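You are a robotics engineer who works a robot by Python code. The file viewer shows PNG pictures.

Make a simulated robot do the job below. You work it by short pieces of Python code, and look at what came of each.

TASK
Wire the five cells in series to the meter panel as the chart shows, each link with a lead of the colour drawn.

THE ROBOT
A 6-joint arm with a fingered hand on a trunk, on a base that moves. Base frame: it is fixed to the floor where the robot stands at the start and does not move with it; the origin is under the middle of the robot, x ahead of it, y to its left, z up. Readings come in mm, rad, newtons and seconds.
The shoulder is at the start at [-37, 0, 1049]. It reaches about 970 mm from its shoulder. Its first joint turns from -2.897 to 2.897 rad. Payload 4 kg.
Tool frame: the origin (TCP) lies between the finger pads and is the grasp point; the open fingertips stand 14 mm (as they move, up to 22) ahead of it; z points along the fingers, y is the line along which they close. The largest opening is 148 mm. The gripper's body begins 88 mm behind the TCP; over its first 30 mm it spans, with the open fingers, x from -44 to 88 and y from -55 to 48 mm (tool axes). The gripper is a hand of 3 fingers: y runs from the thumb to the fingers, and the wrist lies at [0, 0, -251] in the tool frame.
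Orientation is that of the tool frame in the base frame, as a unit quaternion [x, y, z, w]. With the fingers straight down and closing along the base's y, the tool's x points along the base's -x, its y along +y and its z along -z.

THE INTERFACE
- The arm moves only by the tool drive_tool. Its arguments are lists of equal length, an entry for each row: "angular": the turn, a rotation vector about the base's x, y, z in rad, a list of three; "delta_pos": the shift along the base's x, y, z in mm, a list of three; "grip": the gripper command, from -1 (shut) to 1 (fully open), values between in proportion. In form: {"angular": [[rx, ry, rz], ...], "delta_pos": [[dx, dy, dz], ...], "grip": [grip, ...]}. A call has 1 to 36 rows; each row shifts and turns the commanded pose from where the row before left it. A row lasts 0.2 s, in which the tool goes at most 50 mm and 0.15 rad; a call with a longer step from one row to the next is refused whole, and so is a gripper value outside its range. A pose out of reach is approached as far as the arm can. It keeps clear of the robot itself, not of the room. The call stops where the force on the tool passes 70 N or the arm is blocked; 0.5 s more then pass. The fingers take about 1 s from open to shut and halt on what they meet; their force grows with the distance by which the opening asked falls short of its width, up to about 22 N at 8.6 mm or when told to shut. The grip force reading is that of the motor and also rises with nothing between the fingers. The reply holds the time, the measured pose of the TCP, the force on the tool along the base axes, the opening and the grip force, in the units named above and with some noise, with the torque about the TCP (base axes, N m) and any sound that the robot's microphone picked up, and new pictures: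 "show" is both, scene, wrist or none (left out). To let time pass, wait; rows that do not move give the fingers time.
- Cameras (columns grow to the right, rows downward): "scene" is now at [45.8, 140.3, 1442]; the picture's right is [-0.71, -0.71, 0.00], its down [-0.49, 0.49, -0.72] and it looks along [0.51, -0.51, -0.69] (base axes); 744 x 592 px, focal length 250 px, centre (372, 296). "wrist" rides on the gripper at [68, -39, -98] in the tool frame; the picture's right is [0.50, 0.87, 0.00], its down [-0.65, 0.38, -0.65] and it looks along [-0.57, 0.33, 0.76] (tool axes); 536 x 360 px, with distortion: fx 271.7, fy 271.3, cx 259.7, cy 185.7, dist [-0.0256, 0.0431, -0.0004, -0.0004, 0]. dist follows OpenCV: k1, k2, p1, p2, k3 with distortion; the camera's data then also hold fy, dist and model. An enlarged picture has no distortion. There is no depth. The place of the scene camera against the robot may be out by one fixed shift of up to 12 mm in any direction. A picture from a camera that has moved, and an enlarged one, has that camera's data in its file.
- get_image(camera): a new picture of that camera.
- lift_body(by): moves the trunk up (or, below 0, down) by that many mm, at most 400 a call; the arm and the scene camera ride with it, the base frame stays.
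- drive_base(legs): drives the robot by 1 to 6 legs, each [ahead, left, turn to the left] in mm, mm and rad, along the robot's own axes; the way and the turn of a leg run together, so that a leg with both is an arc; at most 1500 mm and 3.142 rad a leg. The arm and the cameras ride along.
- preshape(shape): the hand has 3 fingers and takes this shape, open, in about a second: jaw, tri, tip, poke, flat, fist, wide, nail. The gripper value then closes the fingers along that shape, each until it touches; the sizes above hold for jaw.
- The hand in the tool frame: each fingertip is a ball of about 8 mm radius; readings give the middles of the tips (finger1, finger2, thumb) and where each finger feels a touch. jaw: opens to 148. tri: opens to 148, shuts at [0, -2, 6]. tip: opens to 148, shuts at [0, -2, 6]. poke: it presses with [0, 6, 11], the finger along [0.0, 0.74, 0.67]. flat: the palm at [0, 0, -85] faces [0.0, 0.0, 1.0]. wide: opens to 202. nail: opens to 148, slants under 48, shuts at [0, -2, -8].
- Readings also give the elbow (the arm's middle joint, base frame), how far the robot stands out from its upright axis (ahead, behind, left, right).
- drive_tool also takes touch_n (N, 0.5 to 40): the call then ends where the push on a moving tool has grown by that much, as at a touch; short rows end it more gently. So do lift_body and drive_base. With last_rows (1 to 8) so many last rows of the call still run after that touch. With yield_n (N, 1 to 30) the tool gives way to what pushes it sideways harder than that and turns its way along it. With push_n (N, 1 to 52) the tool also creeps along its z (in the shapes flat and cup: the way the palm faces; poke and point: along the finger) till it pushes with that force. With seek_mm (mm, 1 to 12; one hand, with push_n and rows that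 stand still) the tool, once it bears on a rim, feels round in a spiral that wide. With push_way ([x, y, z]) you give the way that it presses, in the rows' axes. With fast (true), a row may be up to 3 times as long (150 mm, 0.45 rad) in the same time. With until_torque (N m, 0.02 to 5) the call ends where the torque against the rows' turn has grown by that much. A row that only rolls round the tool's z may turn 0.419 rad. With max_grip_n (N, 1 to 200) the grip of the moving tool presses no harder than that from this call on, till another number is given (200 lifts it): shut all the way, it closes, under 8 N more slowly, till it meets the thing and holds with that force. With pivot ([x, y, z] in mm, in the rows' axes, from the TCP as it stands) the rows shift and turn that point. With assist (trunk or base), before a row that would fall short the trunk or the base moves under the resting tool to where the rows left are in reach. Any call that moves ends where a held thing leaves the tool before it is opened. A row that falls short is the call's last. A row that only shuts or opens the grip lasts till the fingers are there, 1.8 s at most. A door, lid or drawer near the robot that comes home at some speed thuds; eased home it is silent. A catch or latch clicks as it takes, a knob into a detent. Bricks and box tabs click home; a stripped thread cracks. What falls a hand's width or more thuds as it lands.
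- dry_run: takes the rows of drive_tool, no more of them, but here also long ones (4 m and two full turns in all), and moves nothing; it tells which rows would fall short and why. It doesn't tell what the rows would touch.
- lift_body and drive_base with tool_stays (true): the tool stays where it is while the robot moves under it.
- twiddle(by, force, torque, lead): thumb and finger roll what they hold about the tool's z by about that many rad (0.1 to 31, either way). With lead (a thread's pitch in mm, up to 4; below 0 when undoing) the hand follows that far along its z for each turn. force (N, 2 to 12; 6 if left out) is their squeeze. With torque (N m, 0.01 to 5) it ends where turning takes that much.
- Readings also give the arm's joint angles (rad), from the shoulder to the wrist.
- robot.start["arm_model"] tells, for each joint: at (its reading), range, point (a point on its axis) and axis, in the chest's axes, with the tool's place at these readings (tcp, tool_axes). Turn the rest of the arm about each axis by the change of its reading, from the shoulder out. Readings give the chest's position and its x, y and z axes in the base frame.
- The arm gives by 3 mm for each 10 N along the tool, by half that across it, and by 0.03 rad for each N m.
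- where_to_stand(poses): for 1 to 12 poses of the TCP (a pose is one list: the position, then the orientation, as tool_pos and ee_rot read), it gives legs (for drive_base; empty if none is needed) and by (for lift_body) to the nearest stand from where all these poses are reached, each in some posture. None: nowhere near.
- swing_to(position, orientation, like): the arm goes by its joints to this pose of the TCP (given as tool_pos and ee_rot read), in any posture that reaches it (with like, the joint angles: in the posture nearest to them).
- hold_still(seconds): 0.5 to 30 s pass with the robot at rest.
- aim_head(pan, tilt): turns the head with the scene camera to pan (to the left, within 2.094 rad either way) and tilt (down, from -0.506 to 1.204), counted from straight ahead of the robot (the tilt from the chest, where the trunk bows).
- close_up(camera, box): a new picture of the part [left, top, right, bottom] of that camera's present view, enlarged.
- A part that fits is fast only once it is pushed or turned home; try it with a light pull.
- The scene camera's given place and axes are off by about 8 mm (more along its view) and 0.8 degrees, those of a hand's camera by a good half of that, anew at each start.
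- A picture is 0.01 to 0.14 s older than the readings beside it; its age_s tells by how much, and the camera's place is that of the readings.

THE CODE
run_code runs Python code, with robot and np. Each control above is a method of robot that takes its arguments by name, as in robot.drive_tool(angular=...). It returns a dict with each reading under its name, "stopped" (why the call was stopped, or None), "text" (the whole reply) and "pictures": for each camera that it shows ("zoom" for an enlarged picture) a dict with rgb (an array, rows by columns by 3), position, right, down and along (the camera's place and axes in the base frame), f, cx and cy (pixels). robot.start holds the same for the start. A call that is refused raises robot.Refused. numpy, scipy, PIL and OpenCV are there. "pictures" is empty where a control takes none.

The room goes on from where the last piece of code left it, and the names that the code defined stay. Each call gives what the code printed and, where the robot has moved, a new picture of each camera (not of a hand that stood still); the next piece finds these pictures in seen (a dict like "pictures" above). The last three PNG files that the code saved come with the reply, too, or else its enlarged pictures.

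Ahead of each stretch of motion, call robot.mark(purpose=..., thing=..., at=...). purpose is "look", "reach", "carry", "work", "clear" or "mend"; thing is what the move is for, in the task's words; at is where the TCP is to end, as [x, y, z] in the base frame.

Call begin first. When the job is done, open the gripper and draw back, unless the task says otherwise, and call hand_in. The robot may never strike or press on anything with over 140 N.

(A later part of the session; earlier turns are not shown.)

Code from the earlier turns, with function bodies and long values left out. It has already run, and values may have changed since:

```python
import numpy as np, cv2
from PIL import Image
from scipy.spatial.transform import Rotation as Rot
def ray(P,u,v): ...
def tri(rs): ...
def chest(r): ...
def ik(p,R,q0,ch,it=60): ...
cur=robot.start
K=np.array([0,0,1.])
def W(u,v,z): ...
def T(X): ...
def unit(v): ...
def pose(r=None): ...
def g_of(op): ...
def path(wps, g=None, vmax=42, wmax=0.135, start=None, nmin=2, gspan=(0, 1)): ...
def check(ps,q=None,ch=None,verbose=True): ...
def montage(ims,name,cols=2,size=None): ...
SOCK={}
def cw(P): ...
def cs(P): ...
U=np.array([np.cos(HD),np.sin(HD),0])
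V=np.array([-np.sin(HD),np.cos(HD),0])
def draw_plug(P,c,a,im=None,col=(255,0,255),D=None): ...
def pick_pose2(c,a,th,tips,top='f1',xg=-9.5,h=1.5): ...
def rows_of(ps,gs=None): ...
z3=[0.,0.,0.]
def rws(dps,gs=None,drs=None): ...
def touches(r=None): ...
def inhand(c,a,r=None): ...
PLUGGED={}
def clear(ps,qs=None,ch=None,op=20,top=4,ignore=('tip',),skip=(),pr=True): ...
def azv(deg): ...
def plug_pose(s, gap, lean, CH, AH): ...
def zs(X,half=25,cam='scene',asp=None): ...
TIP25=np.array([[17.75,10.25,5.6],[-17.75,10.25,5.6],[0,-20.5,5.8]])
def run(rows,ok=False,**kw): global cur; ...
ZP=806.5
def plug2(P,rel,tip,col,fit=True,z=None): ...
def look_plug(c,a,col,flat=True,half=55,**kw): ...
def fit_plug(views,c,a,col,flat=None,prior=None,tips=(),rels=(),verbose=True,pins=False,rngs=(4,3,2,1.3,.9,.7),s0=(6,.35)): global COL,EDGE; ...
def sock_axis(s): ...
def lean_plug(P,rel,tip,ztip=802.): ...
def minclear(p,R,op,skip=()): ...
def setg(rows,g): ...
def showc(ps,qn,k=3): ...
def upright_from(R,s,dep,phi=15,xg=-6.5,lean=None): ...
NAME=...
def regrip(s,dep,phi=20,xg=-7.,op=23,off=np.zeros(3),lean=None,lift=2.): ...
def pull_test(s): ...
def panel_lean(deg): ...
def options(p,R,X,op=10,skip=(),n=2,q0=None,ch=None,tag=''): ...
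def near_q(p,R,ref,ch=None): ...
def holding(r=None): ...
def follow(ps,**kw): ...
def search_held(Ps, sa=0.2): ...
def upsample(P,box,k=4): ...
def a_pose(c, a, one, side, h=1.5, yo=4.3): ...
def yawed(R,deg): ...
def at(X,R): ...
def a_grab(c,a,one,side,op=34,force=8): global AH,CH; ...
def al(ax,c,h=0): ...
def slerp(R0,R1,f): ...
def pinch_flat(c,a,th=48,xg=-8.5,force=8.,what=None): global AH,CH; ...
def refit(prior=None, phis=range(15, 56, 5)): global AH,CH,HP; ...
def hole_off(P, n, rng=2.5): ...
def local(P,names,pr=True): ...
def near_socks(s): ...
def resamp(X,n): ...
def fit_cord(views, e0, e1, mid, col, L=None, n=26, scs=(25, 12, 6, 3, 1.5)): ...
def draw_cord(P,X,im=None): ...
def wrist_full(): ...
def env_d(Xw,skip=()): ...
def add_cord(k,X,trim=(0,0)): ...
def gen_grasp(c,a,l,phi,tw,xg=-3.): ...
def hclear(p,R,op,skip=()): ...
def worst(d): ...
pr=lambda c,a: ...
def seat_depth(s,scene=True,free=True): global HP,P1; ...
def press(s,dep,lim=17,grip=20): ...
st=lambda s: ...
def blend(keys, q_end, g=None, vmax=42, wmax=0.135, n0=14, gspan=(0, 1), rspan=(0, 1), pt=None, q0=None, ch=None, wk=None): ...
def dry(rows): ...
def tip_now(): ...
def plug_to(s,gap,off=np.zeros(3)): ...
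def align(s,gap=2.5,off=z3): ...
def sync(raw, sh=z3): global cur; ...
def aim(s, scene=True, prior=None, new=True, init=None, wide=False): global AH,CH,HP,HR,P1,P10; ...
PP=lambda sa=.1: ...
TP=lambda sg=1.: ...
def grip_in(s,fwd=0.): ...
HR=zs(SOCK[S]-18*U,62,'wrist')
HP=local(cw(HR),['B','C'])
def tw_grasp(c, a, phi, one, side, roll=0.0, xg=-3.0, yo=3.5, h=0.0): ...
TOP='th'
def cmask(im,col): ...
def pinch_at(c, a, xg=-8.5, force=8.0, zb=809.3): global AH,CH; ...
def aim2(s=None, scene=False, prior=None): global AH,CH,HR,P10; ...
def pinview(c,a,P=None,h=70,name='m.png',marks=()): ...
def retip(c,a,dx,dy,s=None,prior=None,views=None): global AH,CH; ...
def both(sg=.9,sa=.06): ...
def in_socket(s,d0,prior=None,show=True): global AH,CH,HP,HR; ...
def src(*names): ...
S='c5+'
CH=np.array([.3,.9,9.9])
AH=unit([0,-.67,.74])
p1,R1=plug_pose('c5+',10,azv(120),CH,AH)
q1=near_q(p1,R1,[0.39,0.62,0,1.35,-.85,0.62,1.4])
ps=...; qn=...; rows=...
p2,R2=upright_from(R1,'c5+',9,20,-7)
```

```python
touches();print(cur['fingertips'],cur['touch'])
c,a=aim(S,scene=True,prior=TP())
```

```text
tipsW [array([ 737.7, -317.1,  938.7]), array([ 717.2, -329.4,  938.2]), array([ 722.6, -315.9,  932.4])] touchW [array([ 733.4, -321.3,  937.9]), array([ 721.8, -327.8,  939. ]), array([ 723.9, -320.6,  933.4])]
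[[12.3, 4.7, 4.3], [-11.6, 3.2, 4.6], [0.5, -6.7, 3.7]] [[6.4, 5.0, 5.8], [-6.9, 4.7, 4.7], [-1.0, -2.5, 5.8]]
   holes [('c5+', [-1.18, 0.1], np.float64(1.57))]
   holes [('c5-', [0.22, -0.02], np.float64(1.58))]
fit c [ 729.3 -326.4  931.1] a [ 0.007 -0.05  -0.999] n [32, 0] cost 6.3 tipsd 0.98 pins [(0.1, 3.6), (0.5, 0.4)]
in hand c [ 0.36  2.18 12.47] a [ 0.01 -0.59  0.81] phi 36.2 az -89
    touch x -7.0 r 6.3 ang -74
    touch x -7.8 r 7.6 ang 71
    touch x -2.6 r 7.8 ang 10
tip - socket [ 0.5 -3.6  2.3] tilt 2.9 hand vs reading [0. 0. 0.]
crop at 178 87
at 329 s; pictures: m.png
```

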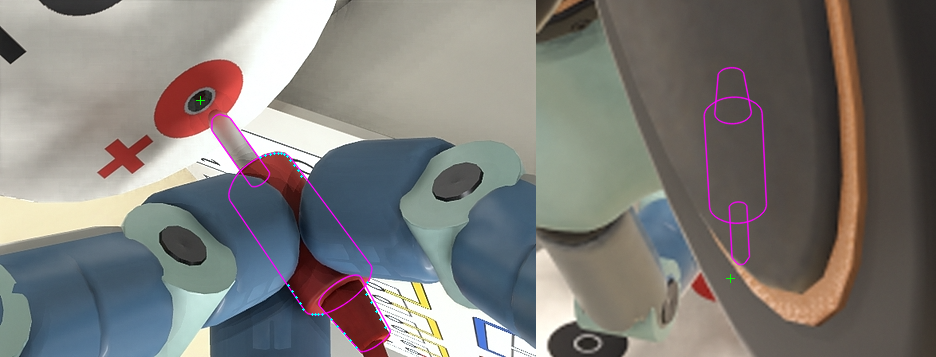

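```python
def local3(names,half=34,sd=2.0,pr=True):
    # shift of the hand camera (3 axes) from several socket holes, each in its own enlarged picture
    A=[];b=[]
    for n in names:
        Q=cw(zs(SOCK[n],half,'wrist'));r=hole_off(Q,n,3.5)
        if r and r[1]>.7:
            X=SOCK[n]+r[0][0]*Q['right']+r[0][1]*Q['down'];d=unit(X-Q['position']);Pm=np.eye(3)-np.outer(d,d)
            A.append(Pm/.2);b.append(Pm@(SOCK[n]-X)/.2)
            if pr: print('   ',n,r[0].round(2),round(r[1],2),'ray',T(d).round(2))
    A.append(np.eye(3)/sd);b.append(np.zeros(3));A=np.vstack(A);b=np.concatenate(b);s=np.linalg.lstsq(A,b,rcond=None)[0]
    if pr: print('   shift',T(s),'res',np.abs(A@s-b)[:-3].max().round(1) if len(b)>3 else None)
    return s
s3=local3(['c5+','c5-'],sd=5)
print(T(HP['position']-cw(HR)['position']))
```

```text
c5+ [-1.2  0.1] 1.08 ray [-0.  -0.8 -0.6]
    c5- [-1.3  0.3] 1.98 ray [-0.  -0.7 -0.7]
   shift [1.1 0.1 0.8] res 0.5
[ 1.  -0.3  0.5]
at 329 s; pictures: 766_zoom.png, 768_zoom.png
```

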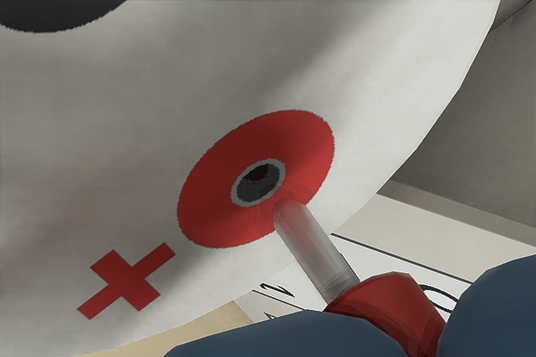

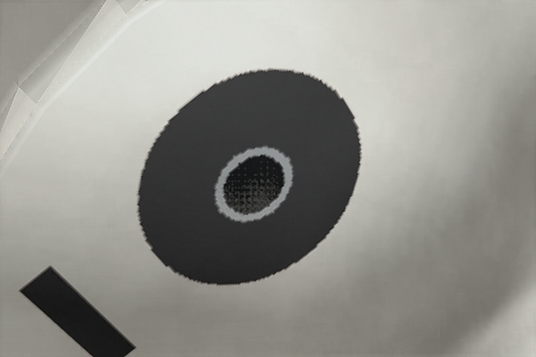

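```python
c,a=aim(S,scene=False,prior=both(),new=False)
def start_in(s,dep=9.,lim=3.,off=z3):
    ax=sock_axis(s);e=SOCK[s]+off-tip_now();gap=e@ax;e=e-gap*ax
    robot.mark(purpose='work',thing='push the plug into socket '+NAME[s],at=[float(x) for x in pose()[0]+e+(gap+16)*ax])
    for k in range(3):
        left=dep-(tip_now()-SOCK[s])@ax
        if left<1.5: break
        f=float(np.clip(gap-1.8,0,2.5)) if k==0 and np.linalg.norm(e)>1 else min(2.5,left)
        n=max(1,int(np.ceil((left-f)/2.5)));r=run(rws([e+ax*f]+[ax*(left-f)/n]*n),touch_n=lim,ok=True);e=e*0
        if not(r['stopped'] and 'left the tool' in r['stopped']): break
    t=tip_now()-SOCK[s];print('tip',T(t));return t@ax
d=start_in(S,10,off=-.5*V);touches()
c,a,dep=in_socket(S,d)
```

```text
holes [('c5+', [-1.18, 0.1], np.float64(1.57))]
fit c [ 729.3 -326.3  931.1] a [ 0.007 -0.042 -0.999] n [32] cost 7.1 tipsd 0.98 pins [(0.1, 3.7)]
in hand c [ 0.37  2.16 12.44] a [ 0.01 -0.6   0.8 ] phi 36.5 az -89
    touch x -6.9 r 6.3 ang -74
    touch x -7.8 r 7.6 ang 71
    touch x -2.6 r 7.8 ang 11
tip - socket [ 0.5 -3.3  2.3] tilt 2.4 hand vs reading [0. 0. 0.]
t 330.6 | uvz [ 722.4 -315.6  931. ] F [ 0.2 -0.5  1.2] w 13.5 gf 7.8 q [0.41, 0.64, 0.0, 1.33, -0.7, 0.61, 1.23] STOP: stopped in row 6: the force on the tool changed by as much as was asked; the commanded pos
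    stops so far 1
tip [-1.  -0.4 -6.1]
   tipsW [array([ 736.1, -314.2,  930.2]), array([ 716.1, -326.7,  930.4]), array([ 719.4, -311.7,  925.2])] touchW [array([ 731.5, -318.6,  930.2]), array([ 721. , -324.9,  930.5]), array([ 722.4, -318.5,  924.5])]
fit c [ 728.7 -326.5  922.3] a [-0.007  0.092 -0.996] n [31] cost 4.2 tipsd 0.57 pins 
in hand c [-0.66  2.75 13.72] a [ 0.07 -0.69  0.72] phi 43.6 az -84
    touch x -7.5 r 8.2 ang -57
    touch x -8.3 r 6.6 ang 53
    touch x -1.8 r 8.5 ang 9
depth 6.4 tilt 5.3
at 331 s; pictures: scene, wrist, m.png
```

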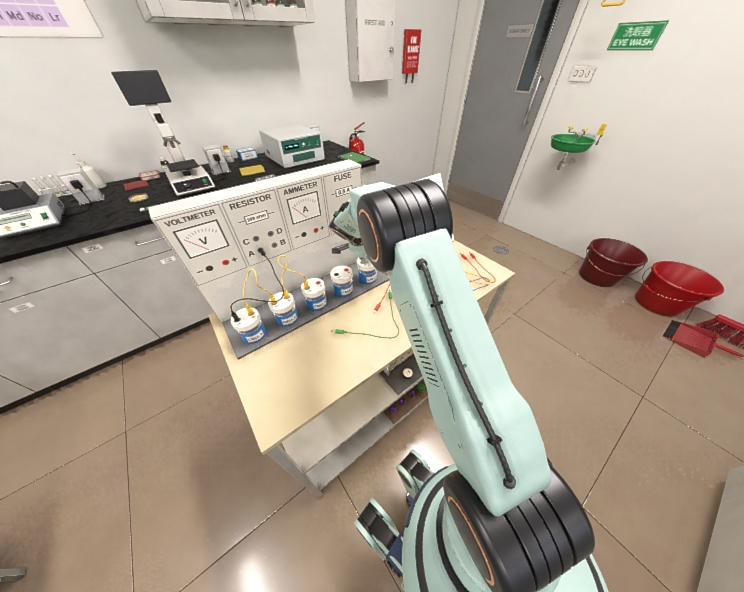

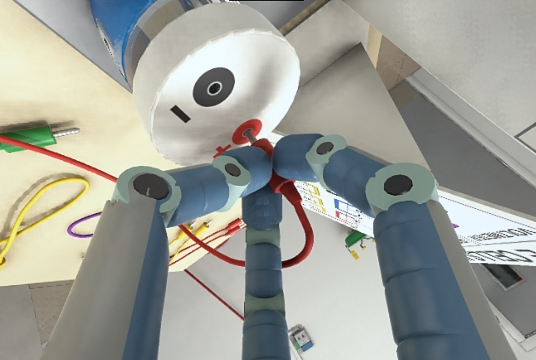

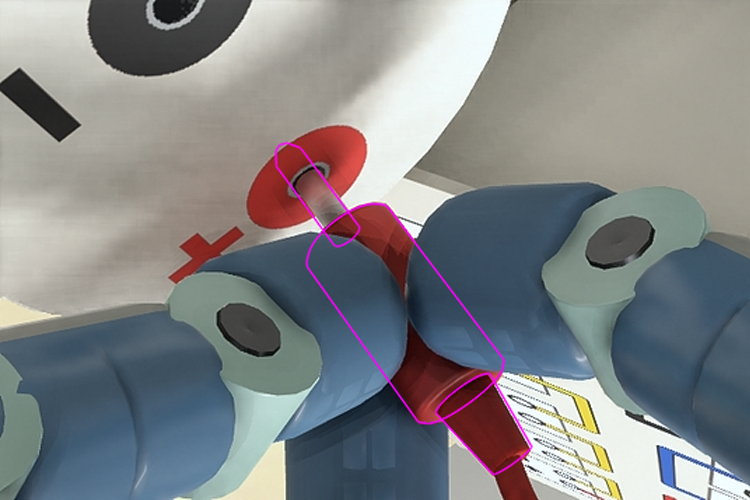

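```python
run(rws([-1.3*K,-1.3*K,-1.2*K,-1*K]),touch_n=6,ok=True);touches()
c,a,dep=in_socket(S,dep+2)
```

```text
t 331.7 | uvz [ 721.3 -315.8  927.7] F [ 0.3 -0.2  3. ] w 13.4 gf 8.3 q [0.4, 0.64, 0.0, 1.34, -0.72, 0.6, 1.24] 
    stops so far 1
   tipsW [array([ 735.1, -314.3,  926.9]), array([ 715.1, -326.9,  927.1]), array([ 718.3, -311.8,  921.9])] touchW [array([ 730.5, -318.3,  926.6]), array([ 720.4, -324.2,  927.5]), array([ 722.4, -319.2,  922.1])]
fit c [ 728.4 -326.2  919. ] a [ 0.01   0.096 -0.995] n [26] cost 3.8 tipsd 0.85 pins 
in hand c [-0.93  3.34 13.87] a [ 0.09 -0.68  0.73] phi 43.3 az -82
    touch x -6.8 r 9.2 ang -54
    touch x -8.3 r 6.6 ang 40
    touch x -2.5 r 8.0 ang 3
depth 9.6 tilt 5.5
at 332 s; pictures: scene, wrist, m.png
```

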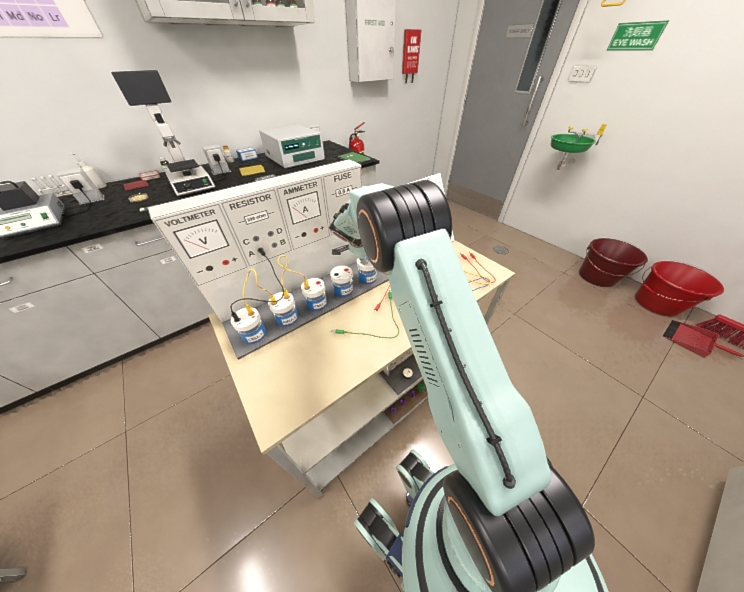

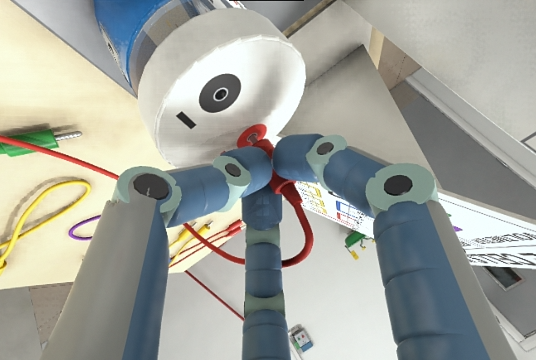

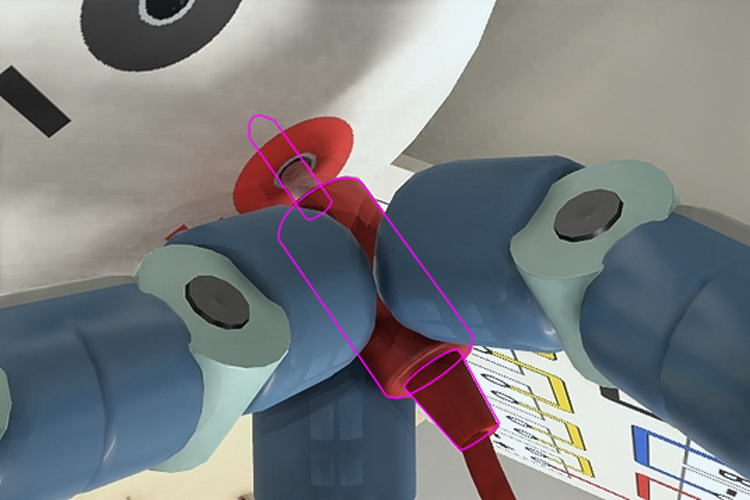

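```python
rows=regrip(S,dep,phi=20,xg=-7,op=23);run(rows,ok=True);touches()
c,a,dep=in_socket(S,dep)
```

```text
rows 5 err 0.0001 step 0.17 qend [ 0.49  0.8   0.    0.92 -0.16  1.    0.69] min [ 0.41  0.65  0.    0.92 -0.71  0.61  0.69] max [ 0.49  0.8   0.    1.33 -0.16  1.    1.24] min|q6| 0.61
clear [('cell5', (8, 'tip', 0)), ('cell4', (47, 'fin', 0)), ('chart', (52, 'tip', 3)), ('panel', (62, 'fin', 3))]
t 333.2 | uvz [ 726.7 -321.7  931.3] F [-0.7  0.8  0.6] w 22.1 gf 0.0 q [0.49, 0.79, 0.0, 0.93, -0.16, 0.99, 0.69] 
    stops so far 1
   tipsW [array([ 747.5, -321.4,  929.2]), array([ 719.3, -341.2,  929.9]), array([ 717.4, -308.1,  919.1])] touchW []
fit c [ 728.7 -328.   918.5] a [ 0.017  0.178 -0.984] n [74] cost 9.1 tipsd 0.56 pins 
in hand c [-2.01  1.46 12.45] a [ 0.13 -0.46  0.88] phi 28.7 az -74
depth 9.9 tilt 10.3
at 333 s; pictures: scene, wrist, m.png
```

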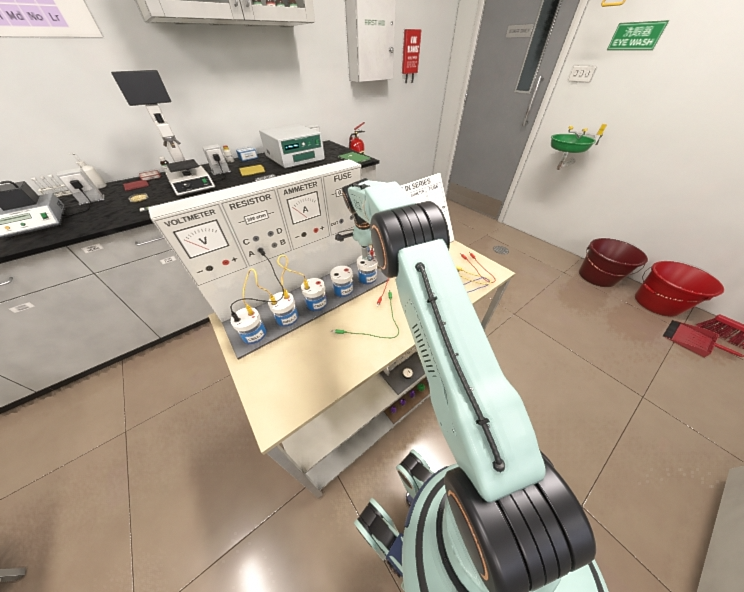

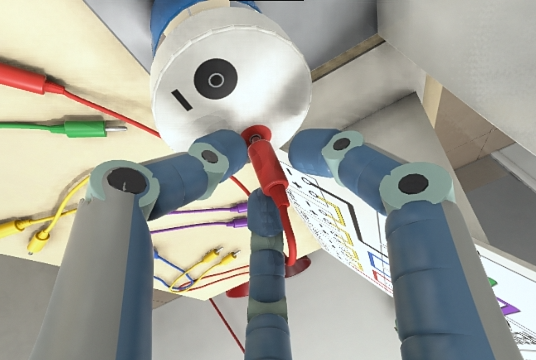

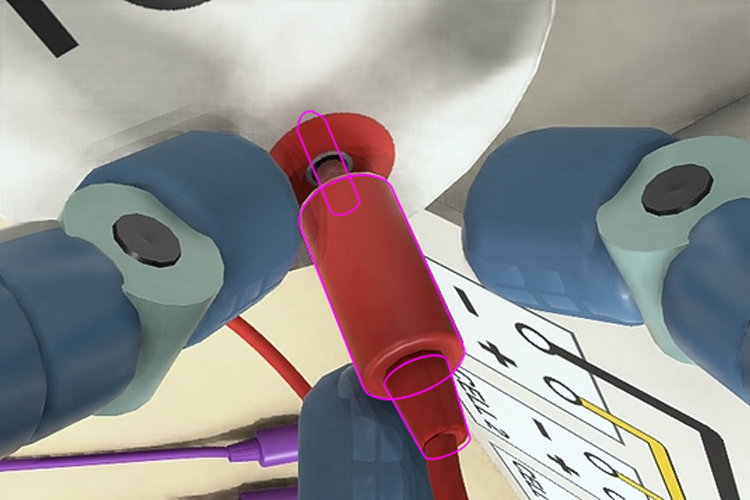

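```python
grip_in(S,fwd=2.5);print(cur['fingertips'])
r=press(S,dep);print(r['text'][-400:])
```

```text
centre err [ 0.7 -0.7  0. ]
t 334.6 | uvz [ 727.2 -321.7  926.4] F [-1.5  1.7  0. ] w 13.8 gf 20.5 q [0.49, 0.8, 0.0, 0.92, -0.16, 0.99, 0.69] 
    stops so far 1
   tipsW [array([ 739.8, -321.5,  923.7]), array([ 721.5, -333. ,  924.1]), array([ 720.6, -313.4,  918.5])] touchW [array([ 734.4, -322.6,  923.3]), array([ 725.1, -329.6,  923.8]), array([ 724.8, -318.4,  919. ])]
[[10.6, 5.6, 4.7], [-11.0, 4.9, 4.4], [-0.6, -12.7, 3.9]]
t 336.4 | uvz [ 727.6 -322.7  917.9] F [-1.2  3.1 13.9] w 14.1 gf 19.5 q [0.49, 0.8, 0.0, 0.94, -0.16, 0.96, 0.7] 
    heard snap
    stops so far 1
   tipsW [array([ 739.2, -322.3,  915.7]), array([ 723.8, -333.8,  916. ]), array([ 722.1, -315.1,  909.9])] touchW [array([ 735.6, -323.6,  915.3]), array([ 725.8, -330. ,  916.3]), array([ 725.4, -319.6,  910.7])]
347.0, -171.4, 1229.5]
joints allow a turn about the tool's z of: [2.269, -3.665]
trunk travel left (down, up): [-200.0, 117.0]
robot x, y, heading: [88.4, -31.4, -0.002]
stands out: [643.0, 309.0, 360.0, 422.0]
chest position: [20.2, -29.1, 1054.3]
chest axes: [[0.9841, -0.0017, -0.1779], [0.0016, 1.0, -0.0009], [0.1779, 0.0006, 0.9841]]
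head pan, tilt: [-0.785, 0.764]
heard: snap
stops so far: 1
at 336 s; pictures: scene, wrist
```

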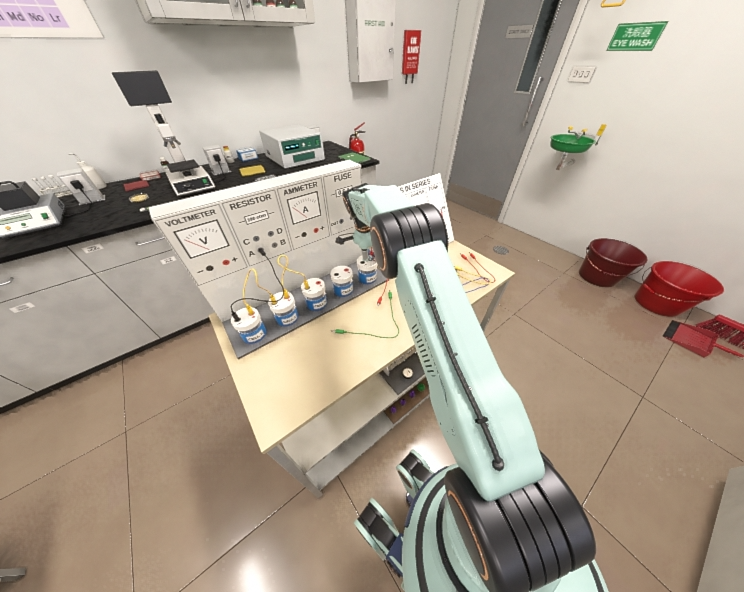

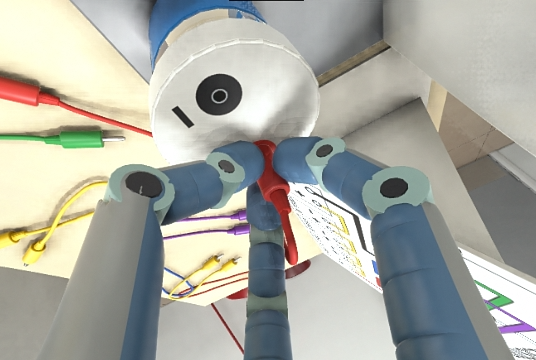

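```python
pull_test(S);PLUGGED[S]='r'
c,a,dep=in_socket(S,16,show=False)
zr=cs(zs(W(610,-270,830),36));Image.fromarray(zr['rgb']).save('a.png')
Wf=wrist_full();Image.fromarray(cv2.resize(Wf['rgb'],None,fx=2,fy=2,interpolation=cv2.INTER_CUBIC)).save('b.png')
```

```text
t 337.0 | uvz [ 726.4 -320.6  918. ] F [-1.9  2.3  5.3] w 14.1 gf 20.2 q [0.49, 0.8, 0.0, 0.94, -0.16, 0.97, 0.7] 
    stops so far 1
t 338.4 | uvz [ 724.9 -323.1  920.5] F [-0.4  2.5  0.1] w 13.7 gf 20.2 q [0.5, 0.8, 0.0, 0.93, -0.15, 0.98, 0.69] 
    stops so far 1
moved by pull 2.5 pull -0.1
   on c5- [-2.   0.3]
fit c [ 728.9 -325.9  912.7] a [ 0.006  0.12  -0.993] n [31] cost 1.7 tipsd 1.01 pins 
in hand c [-1.41  0.12  9.42] a [ 0.09 -0.42  0.9 ] phi 25.6 az -78
    touch x -5.6 r 8.5 ang -83
    touch x -6.4 r 4.1 ang 105
    touch x 0.0 r 8.7 ang -2
depth 15.9 tilt 6.9
at 338 s; pictures: scene, wrist, a.png, b.png
```

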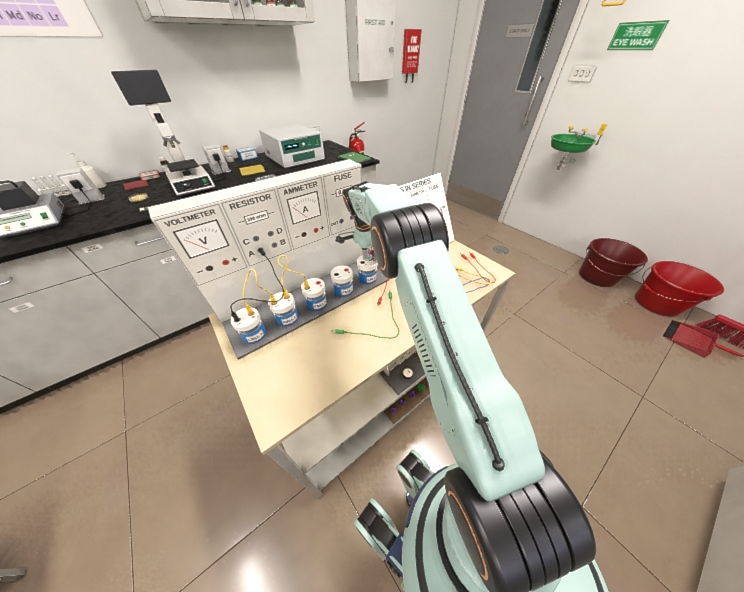

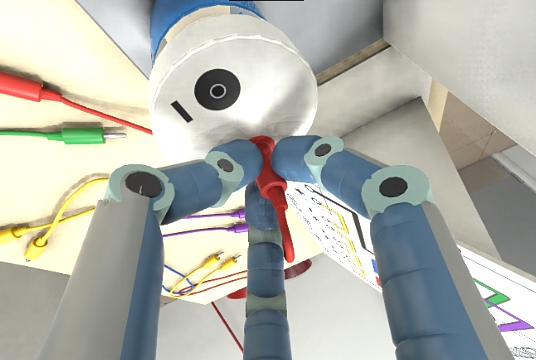

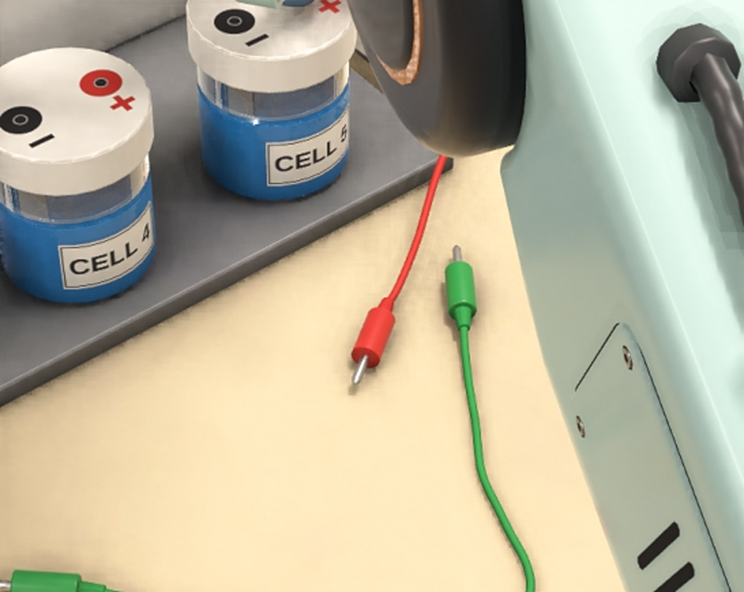

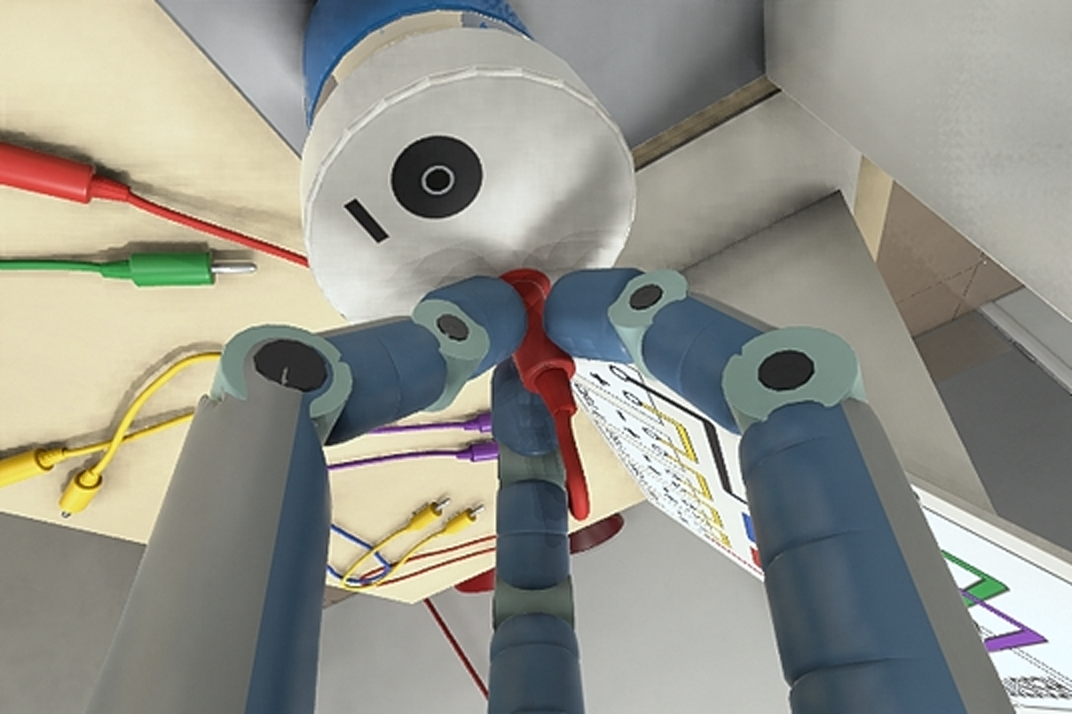

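```python
cR2,aR2=plug2(zr,(389,297),(355,384),'r')
print(lean_plug(zr,(389,297),(355,384)))
o1,d1=ray(zr,389,297);o2,d2=ray(Wf,128/2,193/2);print('rear by two views',T(tri([(zr,389,297),(Wf,64,96.5)])) if False else None)
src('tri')
cG,aG=plug2(zr,(464,327),(457,246),'g');LYING={'GR':(cG,aG)}
for th in(48,44):
    pp,Rp=pick_pose2(cR2,aR2,th,TIP25,TOP,xg=-8.5)
    options(pp,Rp,cR2,op=25,n=4,tag='pick')
    print(sorted([(round(v,1),k) for k,v in hclear(pp,Rp,25).items()])[:5])
```

```text
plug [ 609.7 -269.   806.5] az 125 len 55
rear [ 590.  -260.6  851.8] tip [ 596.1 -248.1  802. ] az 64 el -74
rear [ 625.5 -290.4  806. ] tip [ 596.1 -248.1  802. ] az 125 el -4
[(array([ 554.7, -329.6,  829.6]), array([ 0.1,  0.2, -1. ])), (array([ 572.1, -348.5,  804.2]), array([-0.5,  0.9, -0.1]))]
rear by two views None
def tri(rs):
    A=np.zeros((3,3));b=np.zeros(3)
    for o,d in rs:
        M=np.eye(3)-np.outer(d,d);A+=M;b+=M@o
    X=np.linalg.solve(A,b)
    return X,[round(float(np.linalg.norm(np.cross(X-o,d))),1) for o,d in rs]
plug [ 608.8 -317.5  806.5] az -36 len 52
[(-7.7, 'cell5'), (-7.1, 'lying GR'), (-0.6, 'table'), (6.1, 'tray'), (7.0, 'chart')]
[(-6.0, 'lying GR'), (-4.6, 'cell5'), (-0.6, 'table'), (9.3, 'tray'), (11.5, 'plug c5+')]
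at 338 s; pictures: none, as the robot has not moved
```

```python
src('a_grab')
p0,R0=pose()
for one,side in(('f2',1),('f1',-1),('th',1),('th',-1)):
    pa,Ra=a_pose(cR2,aR2,one,side);print(one,side,'turn %.0f'%np.degrees(Rot.from_matrix(Ra@R0.T).magnitude()),sorted([(round(v,1),k) for k,v in hclear(pa,Ra,30).items()])[:3]);options(pa,Ra,cR2,op=30,n=1)
for c_,az in((W(605,-225,ZP),85),(W(612,-215,ZP),75),(W(620,-215,ZP),65),(W(600,-235,ZP),95)):
    pp,Rp=pick_pose2(c_,azv(az),48,TIP25,TOP,xg=-8.5);print(T(c_),az,sorted([(round(v,1),k) for k,v in hclear(pp,Rp,25).items()])[:4]);options(pp,Rp,c_,op=25,n=2)
for l in(-70,-50,-30,0,30,50,70):
    p1,R1=plug_pose('IN',10,panel_lean(l),np.array([.4,1.8,11.]),unit([0,-.66,.75]));options(p1,R1,SOCK['IN'],n=2,tag=str(l))
```

```text
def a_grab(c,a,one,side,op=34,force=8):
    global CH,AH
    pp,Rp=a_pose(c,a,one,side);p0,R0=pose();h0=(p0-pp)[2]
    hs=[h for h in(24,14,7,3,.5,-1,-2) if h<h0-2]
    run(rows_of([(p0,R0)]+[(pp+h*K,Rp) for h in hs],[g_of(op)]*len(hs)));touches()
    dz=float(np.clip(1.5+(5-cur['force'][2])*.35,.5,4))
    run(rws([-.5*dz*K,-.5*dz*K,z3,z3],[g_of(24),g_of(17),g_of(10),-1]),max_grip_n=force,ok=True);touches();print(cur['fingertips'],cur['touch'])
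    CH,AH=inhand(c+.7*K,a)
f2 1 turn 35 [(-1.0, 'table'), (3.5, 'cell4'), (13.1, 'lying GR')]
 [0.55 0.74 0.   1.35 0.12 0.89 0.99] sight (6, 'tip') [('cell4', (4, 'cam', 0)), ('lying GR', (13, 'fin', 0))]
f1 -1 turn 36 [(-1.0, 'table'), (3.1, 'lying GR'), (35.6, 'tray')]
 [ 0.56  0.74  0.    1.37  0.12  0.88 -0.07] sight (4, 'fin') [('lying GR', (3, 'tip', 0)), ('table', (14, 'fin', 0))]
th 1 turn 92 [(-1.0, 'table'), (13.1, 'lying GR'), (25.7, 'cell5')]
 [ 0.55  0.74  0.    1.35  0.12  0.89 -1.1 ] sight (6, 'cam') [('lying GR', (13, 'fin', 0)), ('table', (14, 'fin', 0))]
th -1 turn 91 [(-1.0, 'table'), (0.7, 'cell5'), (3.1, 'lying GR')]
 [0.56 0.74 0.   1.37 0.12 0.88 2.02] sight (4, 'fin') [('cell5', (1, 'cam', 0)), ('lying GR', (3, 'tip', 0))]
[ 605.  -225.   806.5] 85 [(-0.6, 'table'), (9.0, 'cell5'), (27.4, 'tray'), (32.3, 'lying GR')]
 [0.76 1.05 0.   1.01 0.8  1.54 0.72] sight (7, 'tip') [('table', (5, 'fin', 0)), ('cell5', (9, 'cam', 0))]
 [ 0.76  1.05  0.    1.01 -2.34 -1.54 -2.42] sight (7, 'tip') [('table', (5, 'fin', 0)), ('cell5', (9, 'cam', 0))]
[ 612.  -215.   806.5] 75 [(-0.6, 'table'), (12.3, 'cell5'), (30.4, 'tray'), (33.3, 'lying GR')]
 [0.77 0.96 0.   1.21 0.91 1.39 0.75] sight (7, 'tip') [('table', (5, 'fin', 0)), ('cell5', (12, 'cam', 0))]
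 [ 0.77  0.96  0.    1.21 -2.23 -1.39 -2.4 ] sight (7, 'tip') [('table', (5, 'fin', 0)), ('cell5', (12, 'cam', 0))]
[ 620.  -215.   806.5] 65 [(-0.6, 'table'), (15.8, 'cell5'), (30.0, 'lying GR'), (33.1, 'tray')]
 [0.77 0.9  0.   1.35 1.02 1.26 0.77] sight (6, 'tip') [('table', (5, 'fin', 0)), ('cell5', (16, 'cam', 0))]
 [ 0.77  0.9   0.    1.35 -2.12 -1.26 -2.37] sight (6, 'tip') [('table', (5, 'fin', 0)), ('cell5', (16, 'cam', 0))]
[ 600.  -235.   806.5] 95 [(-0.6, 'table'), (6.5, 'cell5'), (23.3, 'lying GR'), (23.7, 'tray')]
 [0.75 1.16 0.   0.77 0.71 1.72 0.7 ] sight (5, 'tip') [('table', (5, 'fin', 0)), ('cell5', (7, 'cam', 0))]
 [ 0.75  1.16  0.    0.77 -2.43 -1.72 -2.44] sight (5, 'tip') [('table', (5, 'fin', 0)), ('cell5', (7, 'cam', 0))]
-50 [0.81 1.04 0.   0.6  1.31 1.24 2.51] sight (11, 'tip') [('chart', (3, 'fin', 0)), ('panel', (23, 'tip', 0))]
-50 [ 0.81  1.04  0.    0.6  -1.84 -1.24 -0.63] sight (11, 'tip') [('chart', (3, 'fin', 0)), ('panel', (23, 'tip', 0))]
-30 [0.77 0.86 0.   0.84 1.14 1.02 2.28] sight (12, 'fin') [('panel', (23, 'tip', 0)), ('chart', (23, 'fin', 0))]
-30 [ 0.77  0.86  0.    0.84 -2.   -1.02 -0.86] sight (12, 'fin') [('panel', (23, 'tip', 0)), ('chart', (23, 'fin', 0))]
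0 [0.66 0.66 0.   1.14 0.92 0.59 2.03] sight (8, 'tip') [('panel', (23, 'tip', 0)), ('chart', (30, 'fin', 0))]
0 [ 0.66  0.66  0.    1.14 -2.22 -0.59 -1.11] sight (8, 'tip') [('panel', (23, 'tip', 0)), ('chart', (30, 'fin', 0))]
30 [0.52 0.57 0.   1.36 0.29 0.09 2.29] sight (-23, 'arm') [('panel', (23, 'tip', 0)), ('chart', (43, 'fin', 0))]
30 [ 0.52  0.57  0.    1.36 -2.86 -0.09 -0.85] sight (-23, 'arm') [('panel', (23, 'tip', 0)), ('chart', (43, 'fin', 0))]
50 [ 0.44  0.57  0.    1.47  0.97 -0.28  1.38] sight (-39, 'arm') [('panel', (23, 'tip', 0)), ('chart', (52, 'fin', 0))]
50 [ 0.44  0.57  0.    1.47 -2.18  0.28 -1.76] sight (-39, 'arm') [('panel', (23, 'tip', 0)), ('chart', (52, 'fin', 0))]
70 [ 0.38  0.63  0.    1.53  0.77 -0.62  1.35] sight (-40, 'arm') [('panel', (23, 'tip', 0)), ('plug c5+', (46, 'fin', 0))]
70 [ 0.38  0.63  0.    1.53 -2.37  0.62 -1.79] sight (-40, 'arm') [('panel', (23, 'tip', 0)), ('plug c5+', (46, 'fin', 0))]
at 338 s; pictures: none, as the robot has not moved
```

```python
p0,R0=pose();pa,Ra=a_pose(cR2+2*aR2,aR2,'f1',-1)
rows,ps=path([(p0-38*R0[:,2],R0),(W(680,-285,968),slerp(R0,Ra,.3)),(W(618,-268,920),slerp(R0,Ra,.8)),(pa+45*K,Ra)],g=g_of(28))
qs=check(ps);clear(ps[2:],qs[2:],op=28,skip=(S,))
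robot.mark(purpose='clear',thing='red lead, plugged into cell 5 plus',at=[float(x) for x in ps[3][0]])
run(rws([z3],[g_of(28)]),ok=True);setg(rows,g_of(28))
run({k:v[:3] for k,v in rows.items()},ok=True)
robot.mark(purpose='reach',thing='red lead, second plug',at=[float(x) for x in pa])
run(rows_of([pose()]+ps[4:]))
zr=cs(zs(W(650,-300,860),48));Image.fromarray(zr['rgb']).save('a.png')
c,a,Pw=look_plug(cR2,aR2,'r',half=70)
```

```text
rows 9 err 0.0001 step 0.14 qend [ 0.57  0.66  0.    1.37  0.12  0.96 -0.06] min [ 0.49  0.56  0.    0.92 -0.15  0.96 -0.06] max [0.57 0.81 0.   1.37 0.12 1.04 0.69] min|q6| 0.96
clear [('lying GR', (35, 'tip', 7)), ('cell5', (37, 'tip', 0)), ('cell4', (46, 'fin', 7)), ('table', (59, 'fin', 7))]
t 339.5 | uvz [ 726.1 -322.9  924.6] F [-0.1  1.1 -3.5] w 27.4 gf 0.1 q [0.5, 0.8, 0.0, 0.93, -0.16, 0.98, 0.69] 
    stops so far 1
t 340.6 | uvz [ 695.8 -293.5  971.1] F [ 0.2 -0.5  0.1] w 27.1 gf 0.0 q [0.5, 0.65, 0.0, 1.07, -0.09, 1.03, 0.55] 
    stops so far 1
t 342.3 | uvz [ 603.3 -270.   854.5] F [-0.4 -0.7  0. ] w 27.1 gf 0.0 q [0.56, 0.67, 0.0, 1.37, 0.1, 0.96, -0.05] 
    stops so far 1
fit c [ 610.1 -270.9  806.5] a [-0.56   0.828 -0.004] n [64] cost 3.0 tipsd 0.58 pins
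at 342 s; pictures: scene, wrist, a.png, m.png
```

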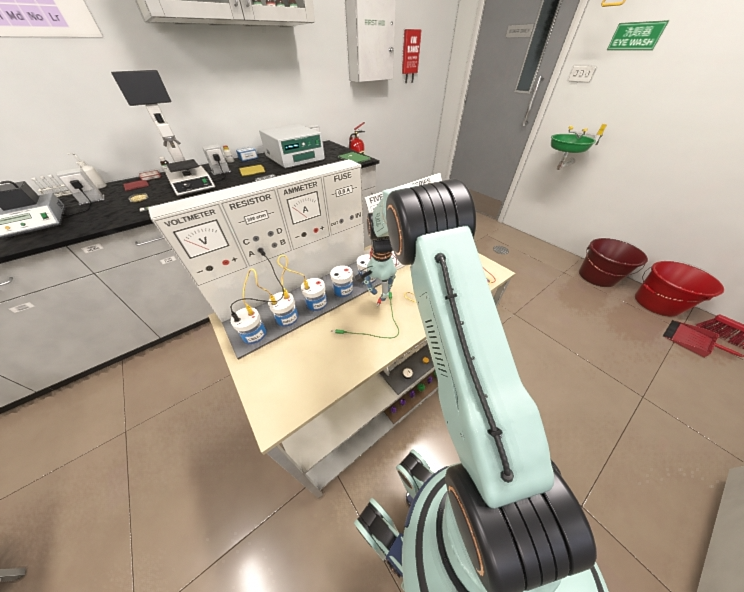

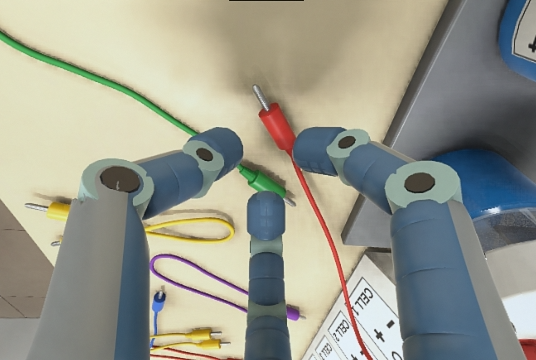

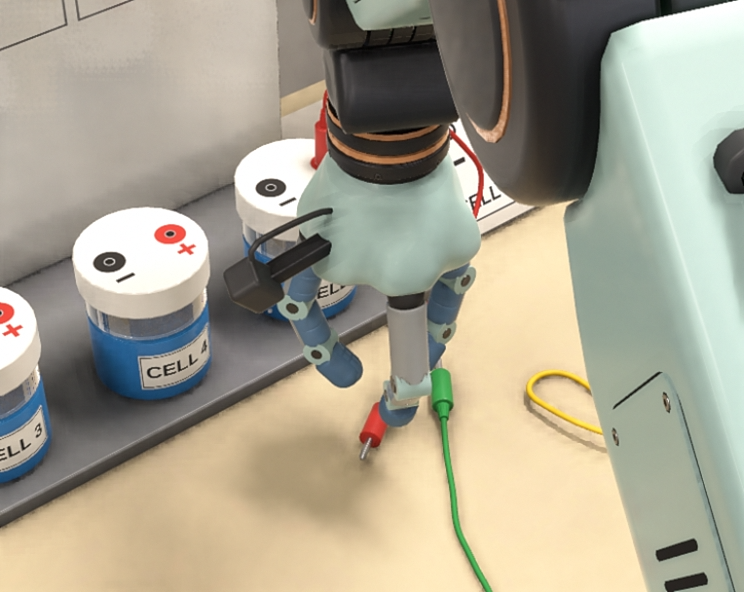

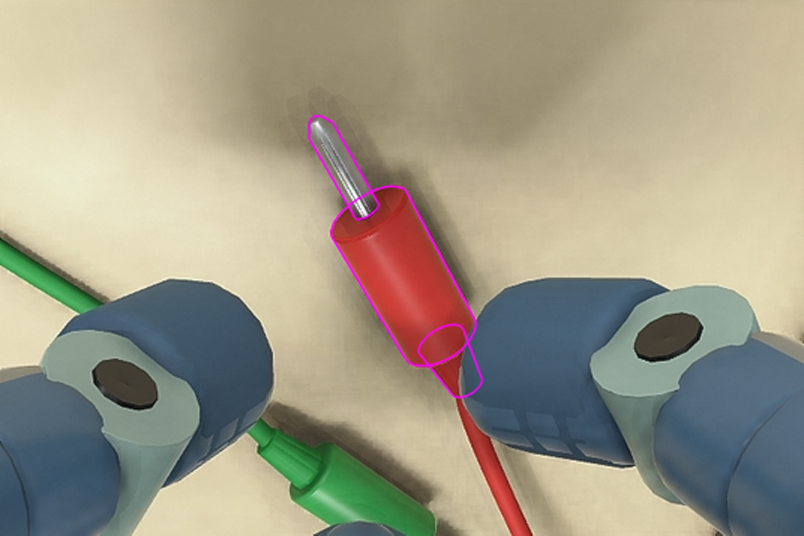

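```python
cR2,aR2=c,unit([a[0],a[1],0])
a_grab(cR2+1.5*aR2,aR2,'f1',-1,op=27)
CH,AH=inhand(cR2+.7*K,aR2);print(CH,AH)
```

```text
t 343.8 | uvz [ 606.  -272.3  814.9] F [0.9 1.2 5.2] w 26.6 gf 0.1 q [0.56, 0.74, 0.0, 1.37, 0.13, 0.89, -0.06] 
    stops so far 1
   tipsW [array([ 624.2, -259.7,  808.9]), array([ 607.6, -293.1,  808.4]), array([ 587.2, -263. ,  808.7])] touchW [array([ 623.7, -262.1,  799.8]), array([ 604.7, -292. ,  800.2]), array([ 583.4, -263.1,  800.5])]
t 345.0 | uvz [ 605.8 -272.   813.5] F [-0.1  0.7  4.1] w 23.2 gf 7.6 q [0.56, 0.74, 0.0, 1.37, 0.13, 0.89, -0.06] 
    stops so far 1
   tipsW [array([ 619.8, -263.4,  809.6]), array([ 605.8, -285. ,  810.7]), array([ 591.8, -264.9,  809.3])] touchW [array([ 615.2, -265.6,  806.4]), array([ 610.6, -282.7,  808.4]), array([ 595.4, -264.3,  806.4])]
[[13.9, 8.8, 3.9], [-11.7, 5.7, 2.8], [0.3, -15.7, 4.2]] [[9.9, 5.7, 7.1], [-7.5, 9.0, 5.1], [2.4, -12.7, 7.1]]
[2.9 3.4 6.3] [ 0.5 -0.9  0. ]
at 345 s; pictures: scene, wrist
```

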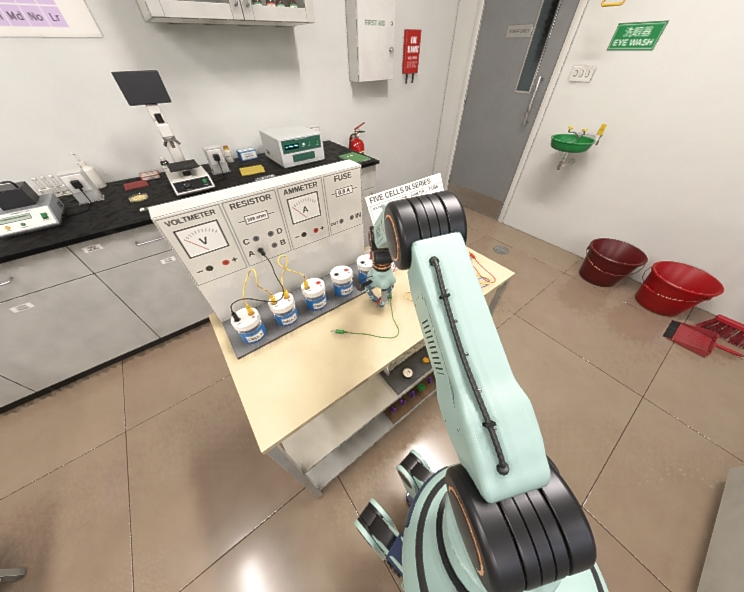

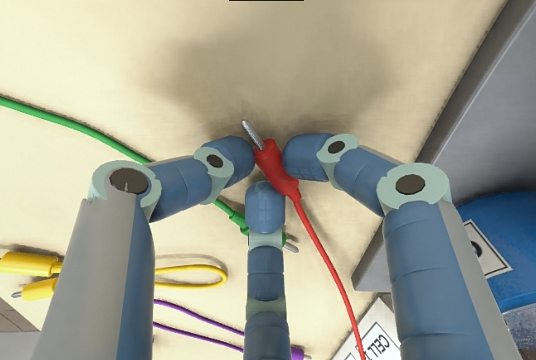

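```python
p0,R0=pose();R1=yawed(R0,-55);tg=W(611,-221,ZP+1.5);pe,Re=at(tg,R1)
robot.mark(purpose='carry',thing='red lead, second plug: turn it clear of cell 5 and the green plug',at=[float(x) for x in pe])
rows,ps=path([at(W(609,-262,817),yawed(R0,-8)),at(W(609,-228,817),yawed(R0,-48)),(pe,Re)],vmax=22);qs=check(ps);clear(ps,qs,op=23)
follow(ps);touches()
run(rws([z3,2*K,8*K],[g_of(30)]*3),ok=True)
c,a,Pw=look_plug(tg,azv(70),'r',half=70,rngs=(6,4,3,2,1.5,1),s0=(5,.3))
```

```text
rows 10 err 0.0002 step 0.13 qend [0.48 0.69 0.   1.46 0.11 0.84 0.99] min [ 0.48  0.68  0.    1.36  0.11  0.84 -0.05] max [0.56 0.74 0.   1.46 0.13 0.89 0.99] min|q6| 0.84
clear [('lying GR', (5, 'fin', 0)), ('cell4', (12, 'cam', 10)), ('table', (15, 'fin', 0)), ('tray', (33, 'fin', 10))]
t 347.4 | uvz [ 607.5 -218.4  813.7] F [-0.  -0.7  4.1] w 23.2 gf 8.1 q [0.48, 0.68, 0.0, 1.47, 0.11, 0.83, 1.0] 
    stops so far 1
   tipsW [array([ 622.7, -224.9,  809.9]), array([ 597.1, -227.3,  809.8]), array([ 606. , -203.3,  809.3])] touchW [array([ 618.7, -221.7,  806. ]), array([ 603.7, -229.3,  808.4]), array([ 608.6, -205.8,  808.2])]
t 349.3 | uvz [ 608.8 -218.7  821.4] F [ 0.1  0.8 -0.5] w 28.7 gf 0.1 q [0.48, 0.68, 0.0, 1.46, 0.11, 0.85, 1.0] 
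    stops so far 1
fit c [ 611.5 -224.   806.5] a [0.421 0.907 0.   ] n [8] cost 1.6 tipsd 0.72 pins
at 349 s; pictures: scene, wrist, m.png
```

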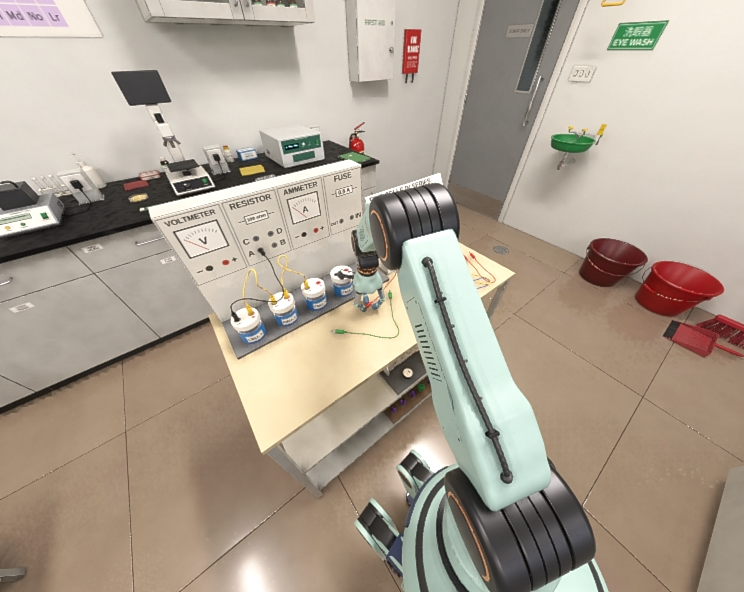

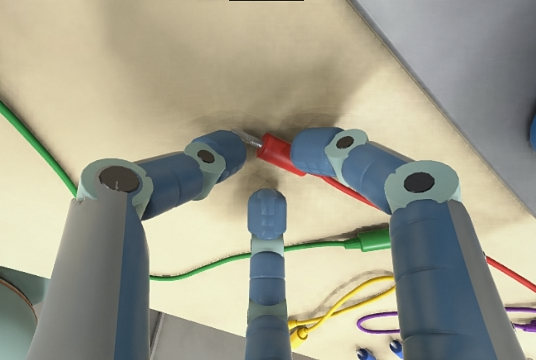

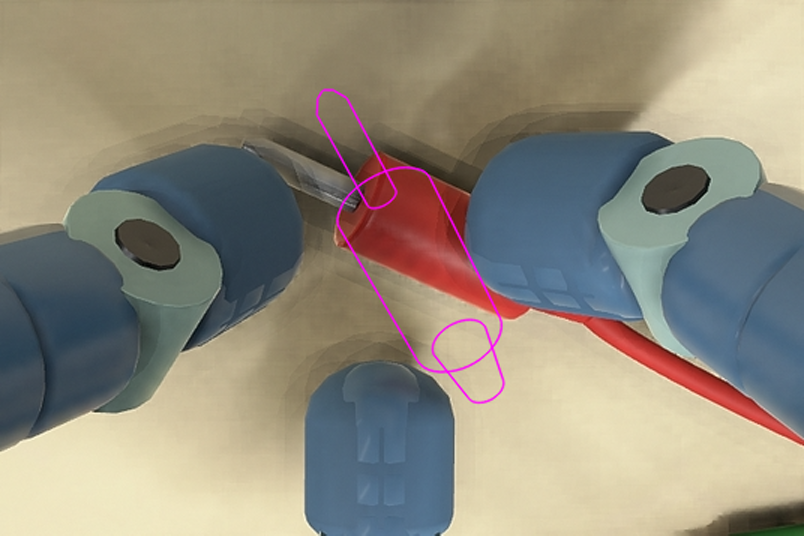

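```python
c0,a0=plug2(Pw,(600/1.5,325/1.5),(245/1.5,145/1.5),'r')
c,a=fit_plug([Pw],c0,a0,'r',flat=ZP)
montage([cv2.resize(draw_plug(Pw,c,a),None,fx=1.5,fy=1.5,interpolation=cv2.INTER_CUBIC)],'m.png',1)
cR2,aR2=c,unit([a[0],a[1],0]);print(np.degrees(np.arctan2(aR2@V,aR2@U)))
for top in('th','f1'):
  for th in(50,48,44,40):
    pp,Rp=pick_pose2(cR2,aR2,th,TIP25,top,xg=-8.5);print(top,th,minclear(pp+3*K,Rp,25),sorted([(round(v,1),k) for k,v in hclear(pp,Rp,25).items()])[:4]);options(pp,Rp,cR2,op=25,n=1)
Image.fromarray(cs(zs(W(650,-300,860),48))['rgb']).save('a.png')
```

```text
plug [ 617.5 -222.6  806.5] az 101 len 55
fit c [ 617.5 -222.6  806.5] a [-0.194  0.981  0.001] n [51] cost 1.4 tipsd 0.66 pins 
101.19025892995371
th 50 (2.3, 'table', 'tip') [(-0.7, 'table'), (0.7, 'cell5'), (6.3, 'tray'), (14.3, 'lying GR')]
th 48 (2.3, 'table', 'tip') [(-0.7, 'table'), (3.7, 'cell5'), (7.8, 'tray'), (15.8, 'lying GR')]
 [0.7  1.31 0.   0.43 0.7  1.88 0.78] sight (5, 'tip') [('cell5', (4, 'cam', 0)), ('table', (5, 'fin', 0))]
th 44 (2.3, 'table', 'tip') [(-0.7, 'table'), (9.9, 'cell5'), (10.7, 'tray'), (19.1, 'lying GR')]
 [0.69 1.21 0.   0.61 0.65 1.77 0.72] sight (4, 'tip') [('table', (6, 'fin', 0)), ('cell5', (10, 'palm', 0))]
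th 40 (2.4, 'table', 'tip') [(-0.6, 'table'), (11.7, 'cell5'), (13.5, 'tray'), (16.9, 'cell4')]
 [0.68 1.14 0.   0.73 0.6  1.67 0.7 ] sight (4, 'tip') [('table', (7, 'fin', 0)), ('cell5', (12, 'palm', 0))]
f1 50 (2.3, 'table', 'tip') [(-0.7, 'table'), (6.6, 'tray'), (8.1, 'cell5'), (14.7, 'lying GR')]
f1 48 (2.3, 'table', 'tip') [(-0.7, 'table'), (8.0, 'tray'), (8.3, 'cell5'), (16.3, 'lying GR')]
 [ 0.7   1.31  0.    0.43  0.69  1.88 -1.32] sight (4, 'tip') [('table', (5, 'fin', 0)), ('tray', (8, 'fin', 0))]
f1 44 (2.3, 'table', 'tip') [(-0.7, 'table'), (10.3, 'cell5'), (10.9, 'tray'), (19.5, 'lying GR')]
 [ 0.69  1.21  0.    0.61  0.64  1.76 -1.37] sight (4, 'tip') [('table', (6, 'fin', 0)), ('cell5', (10, 'palm', 0))]
f1 40 (2.3, 'table', 'tip') [(-0.7, 'table'), (13.1, 'cell5'), (13.7, 'tray'), (22.9, 'lying GR')]
 [ 0.67  1.13  0.    0.73  0.59  1.66 -1.39] sight (4, 'tip') [('table', (7, 'fin', 0)), ('cell5', (13, 'palm', 0))]
at 350 s; pictures: m.png, a.png
```

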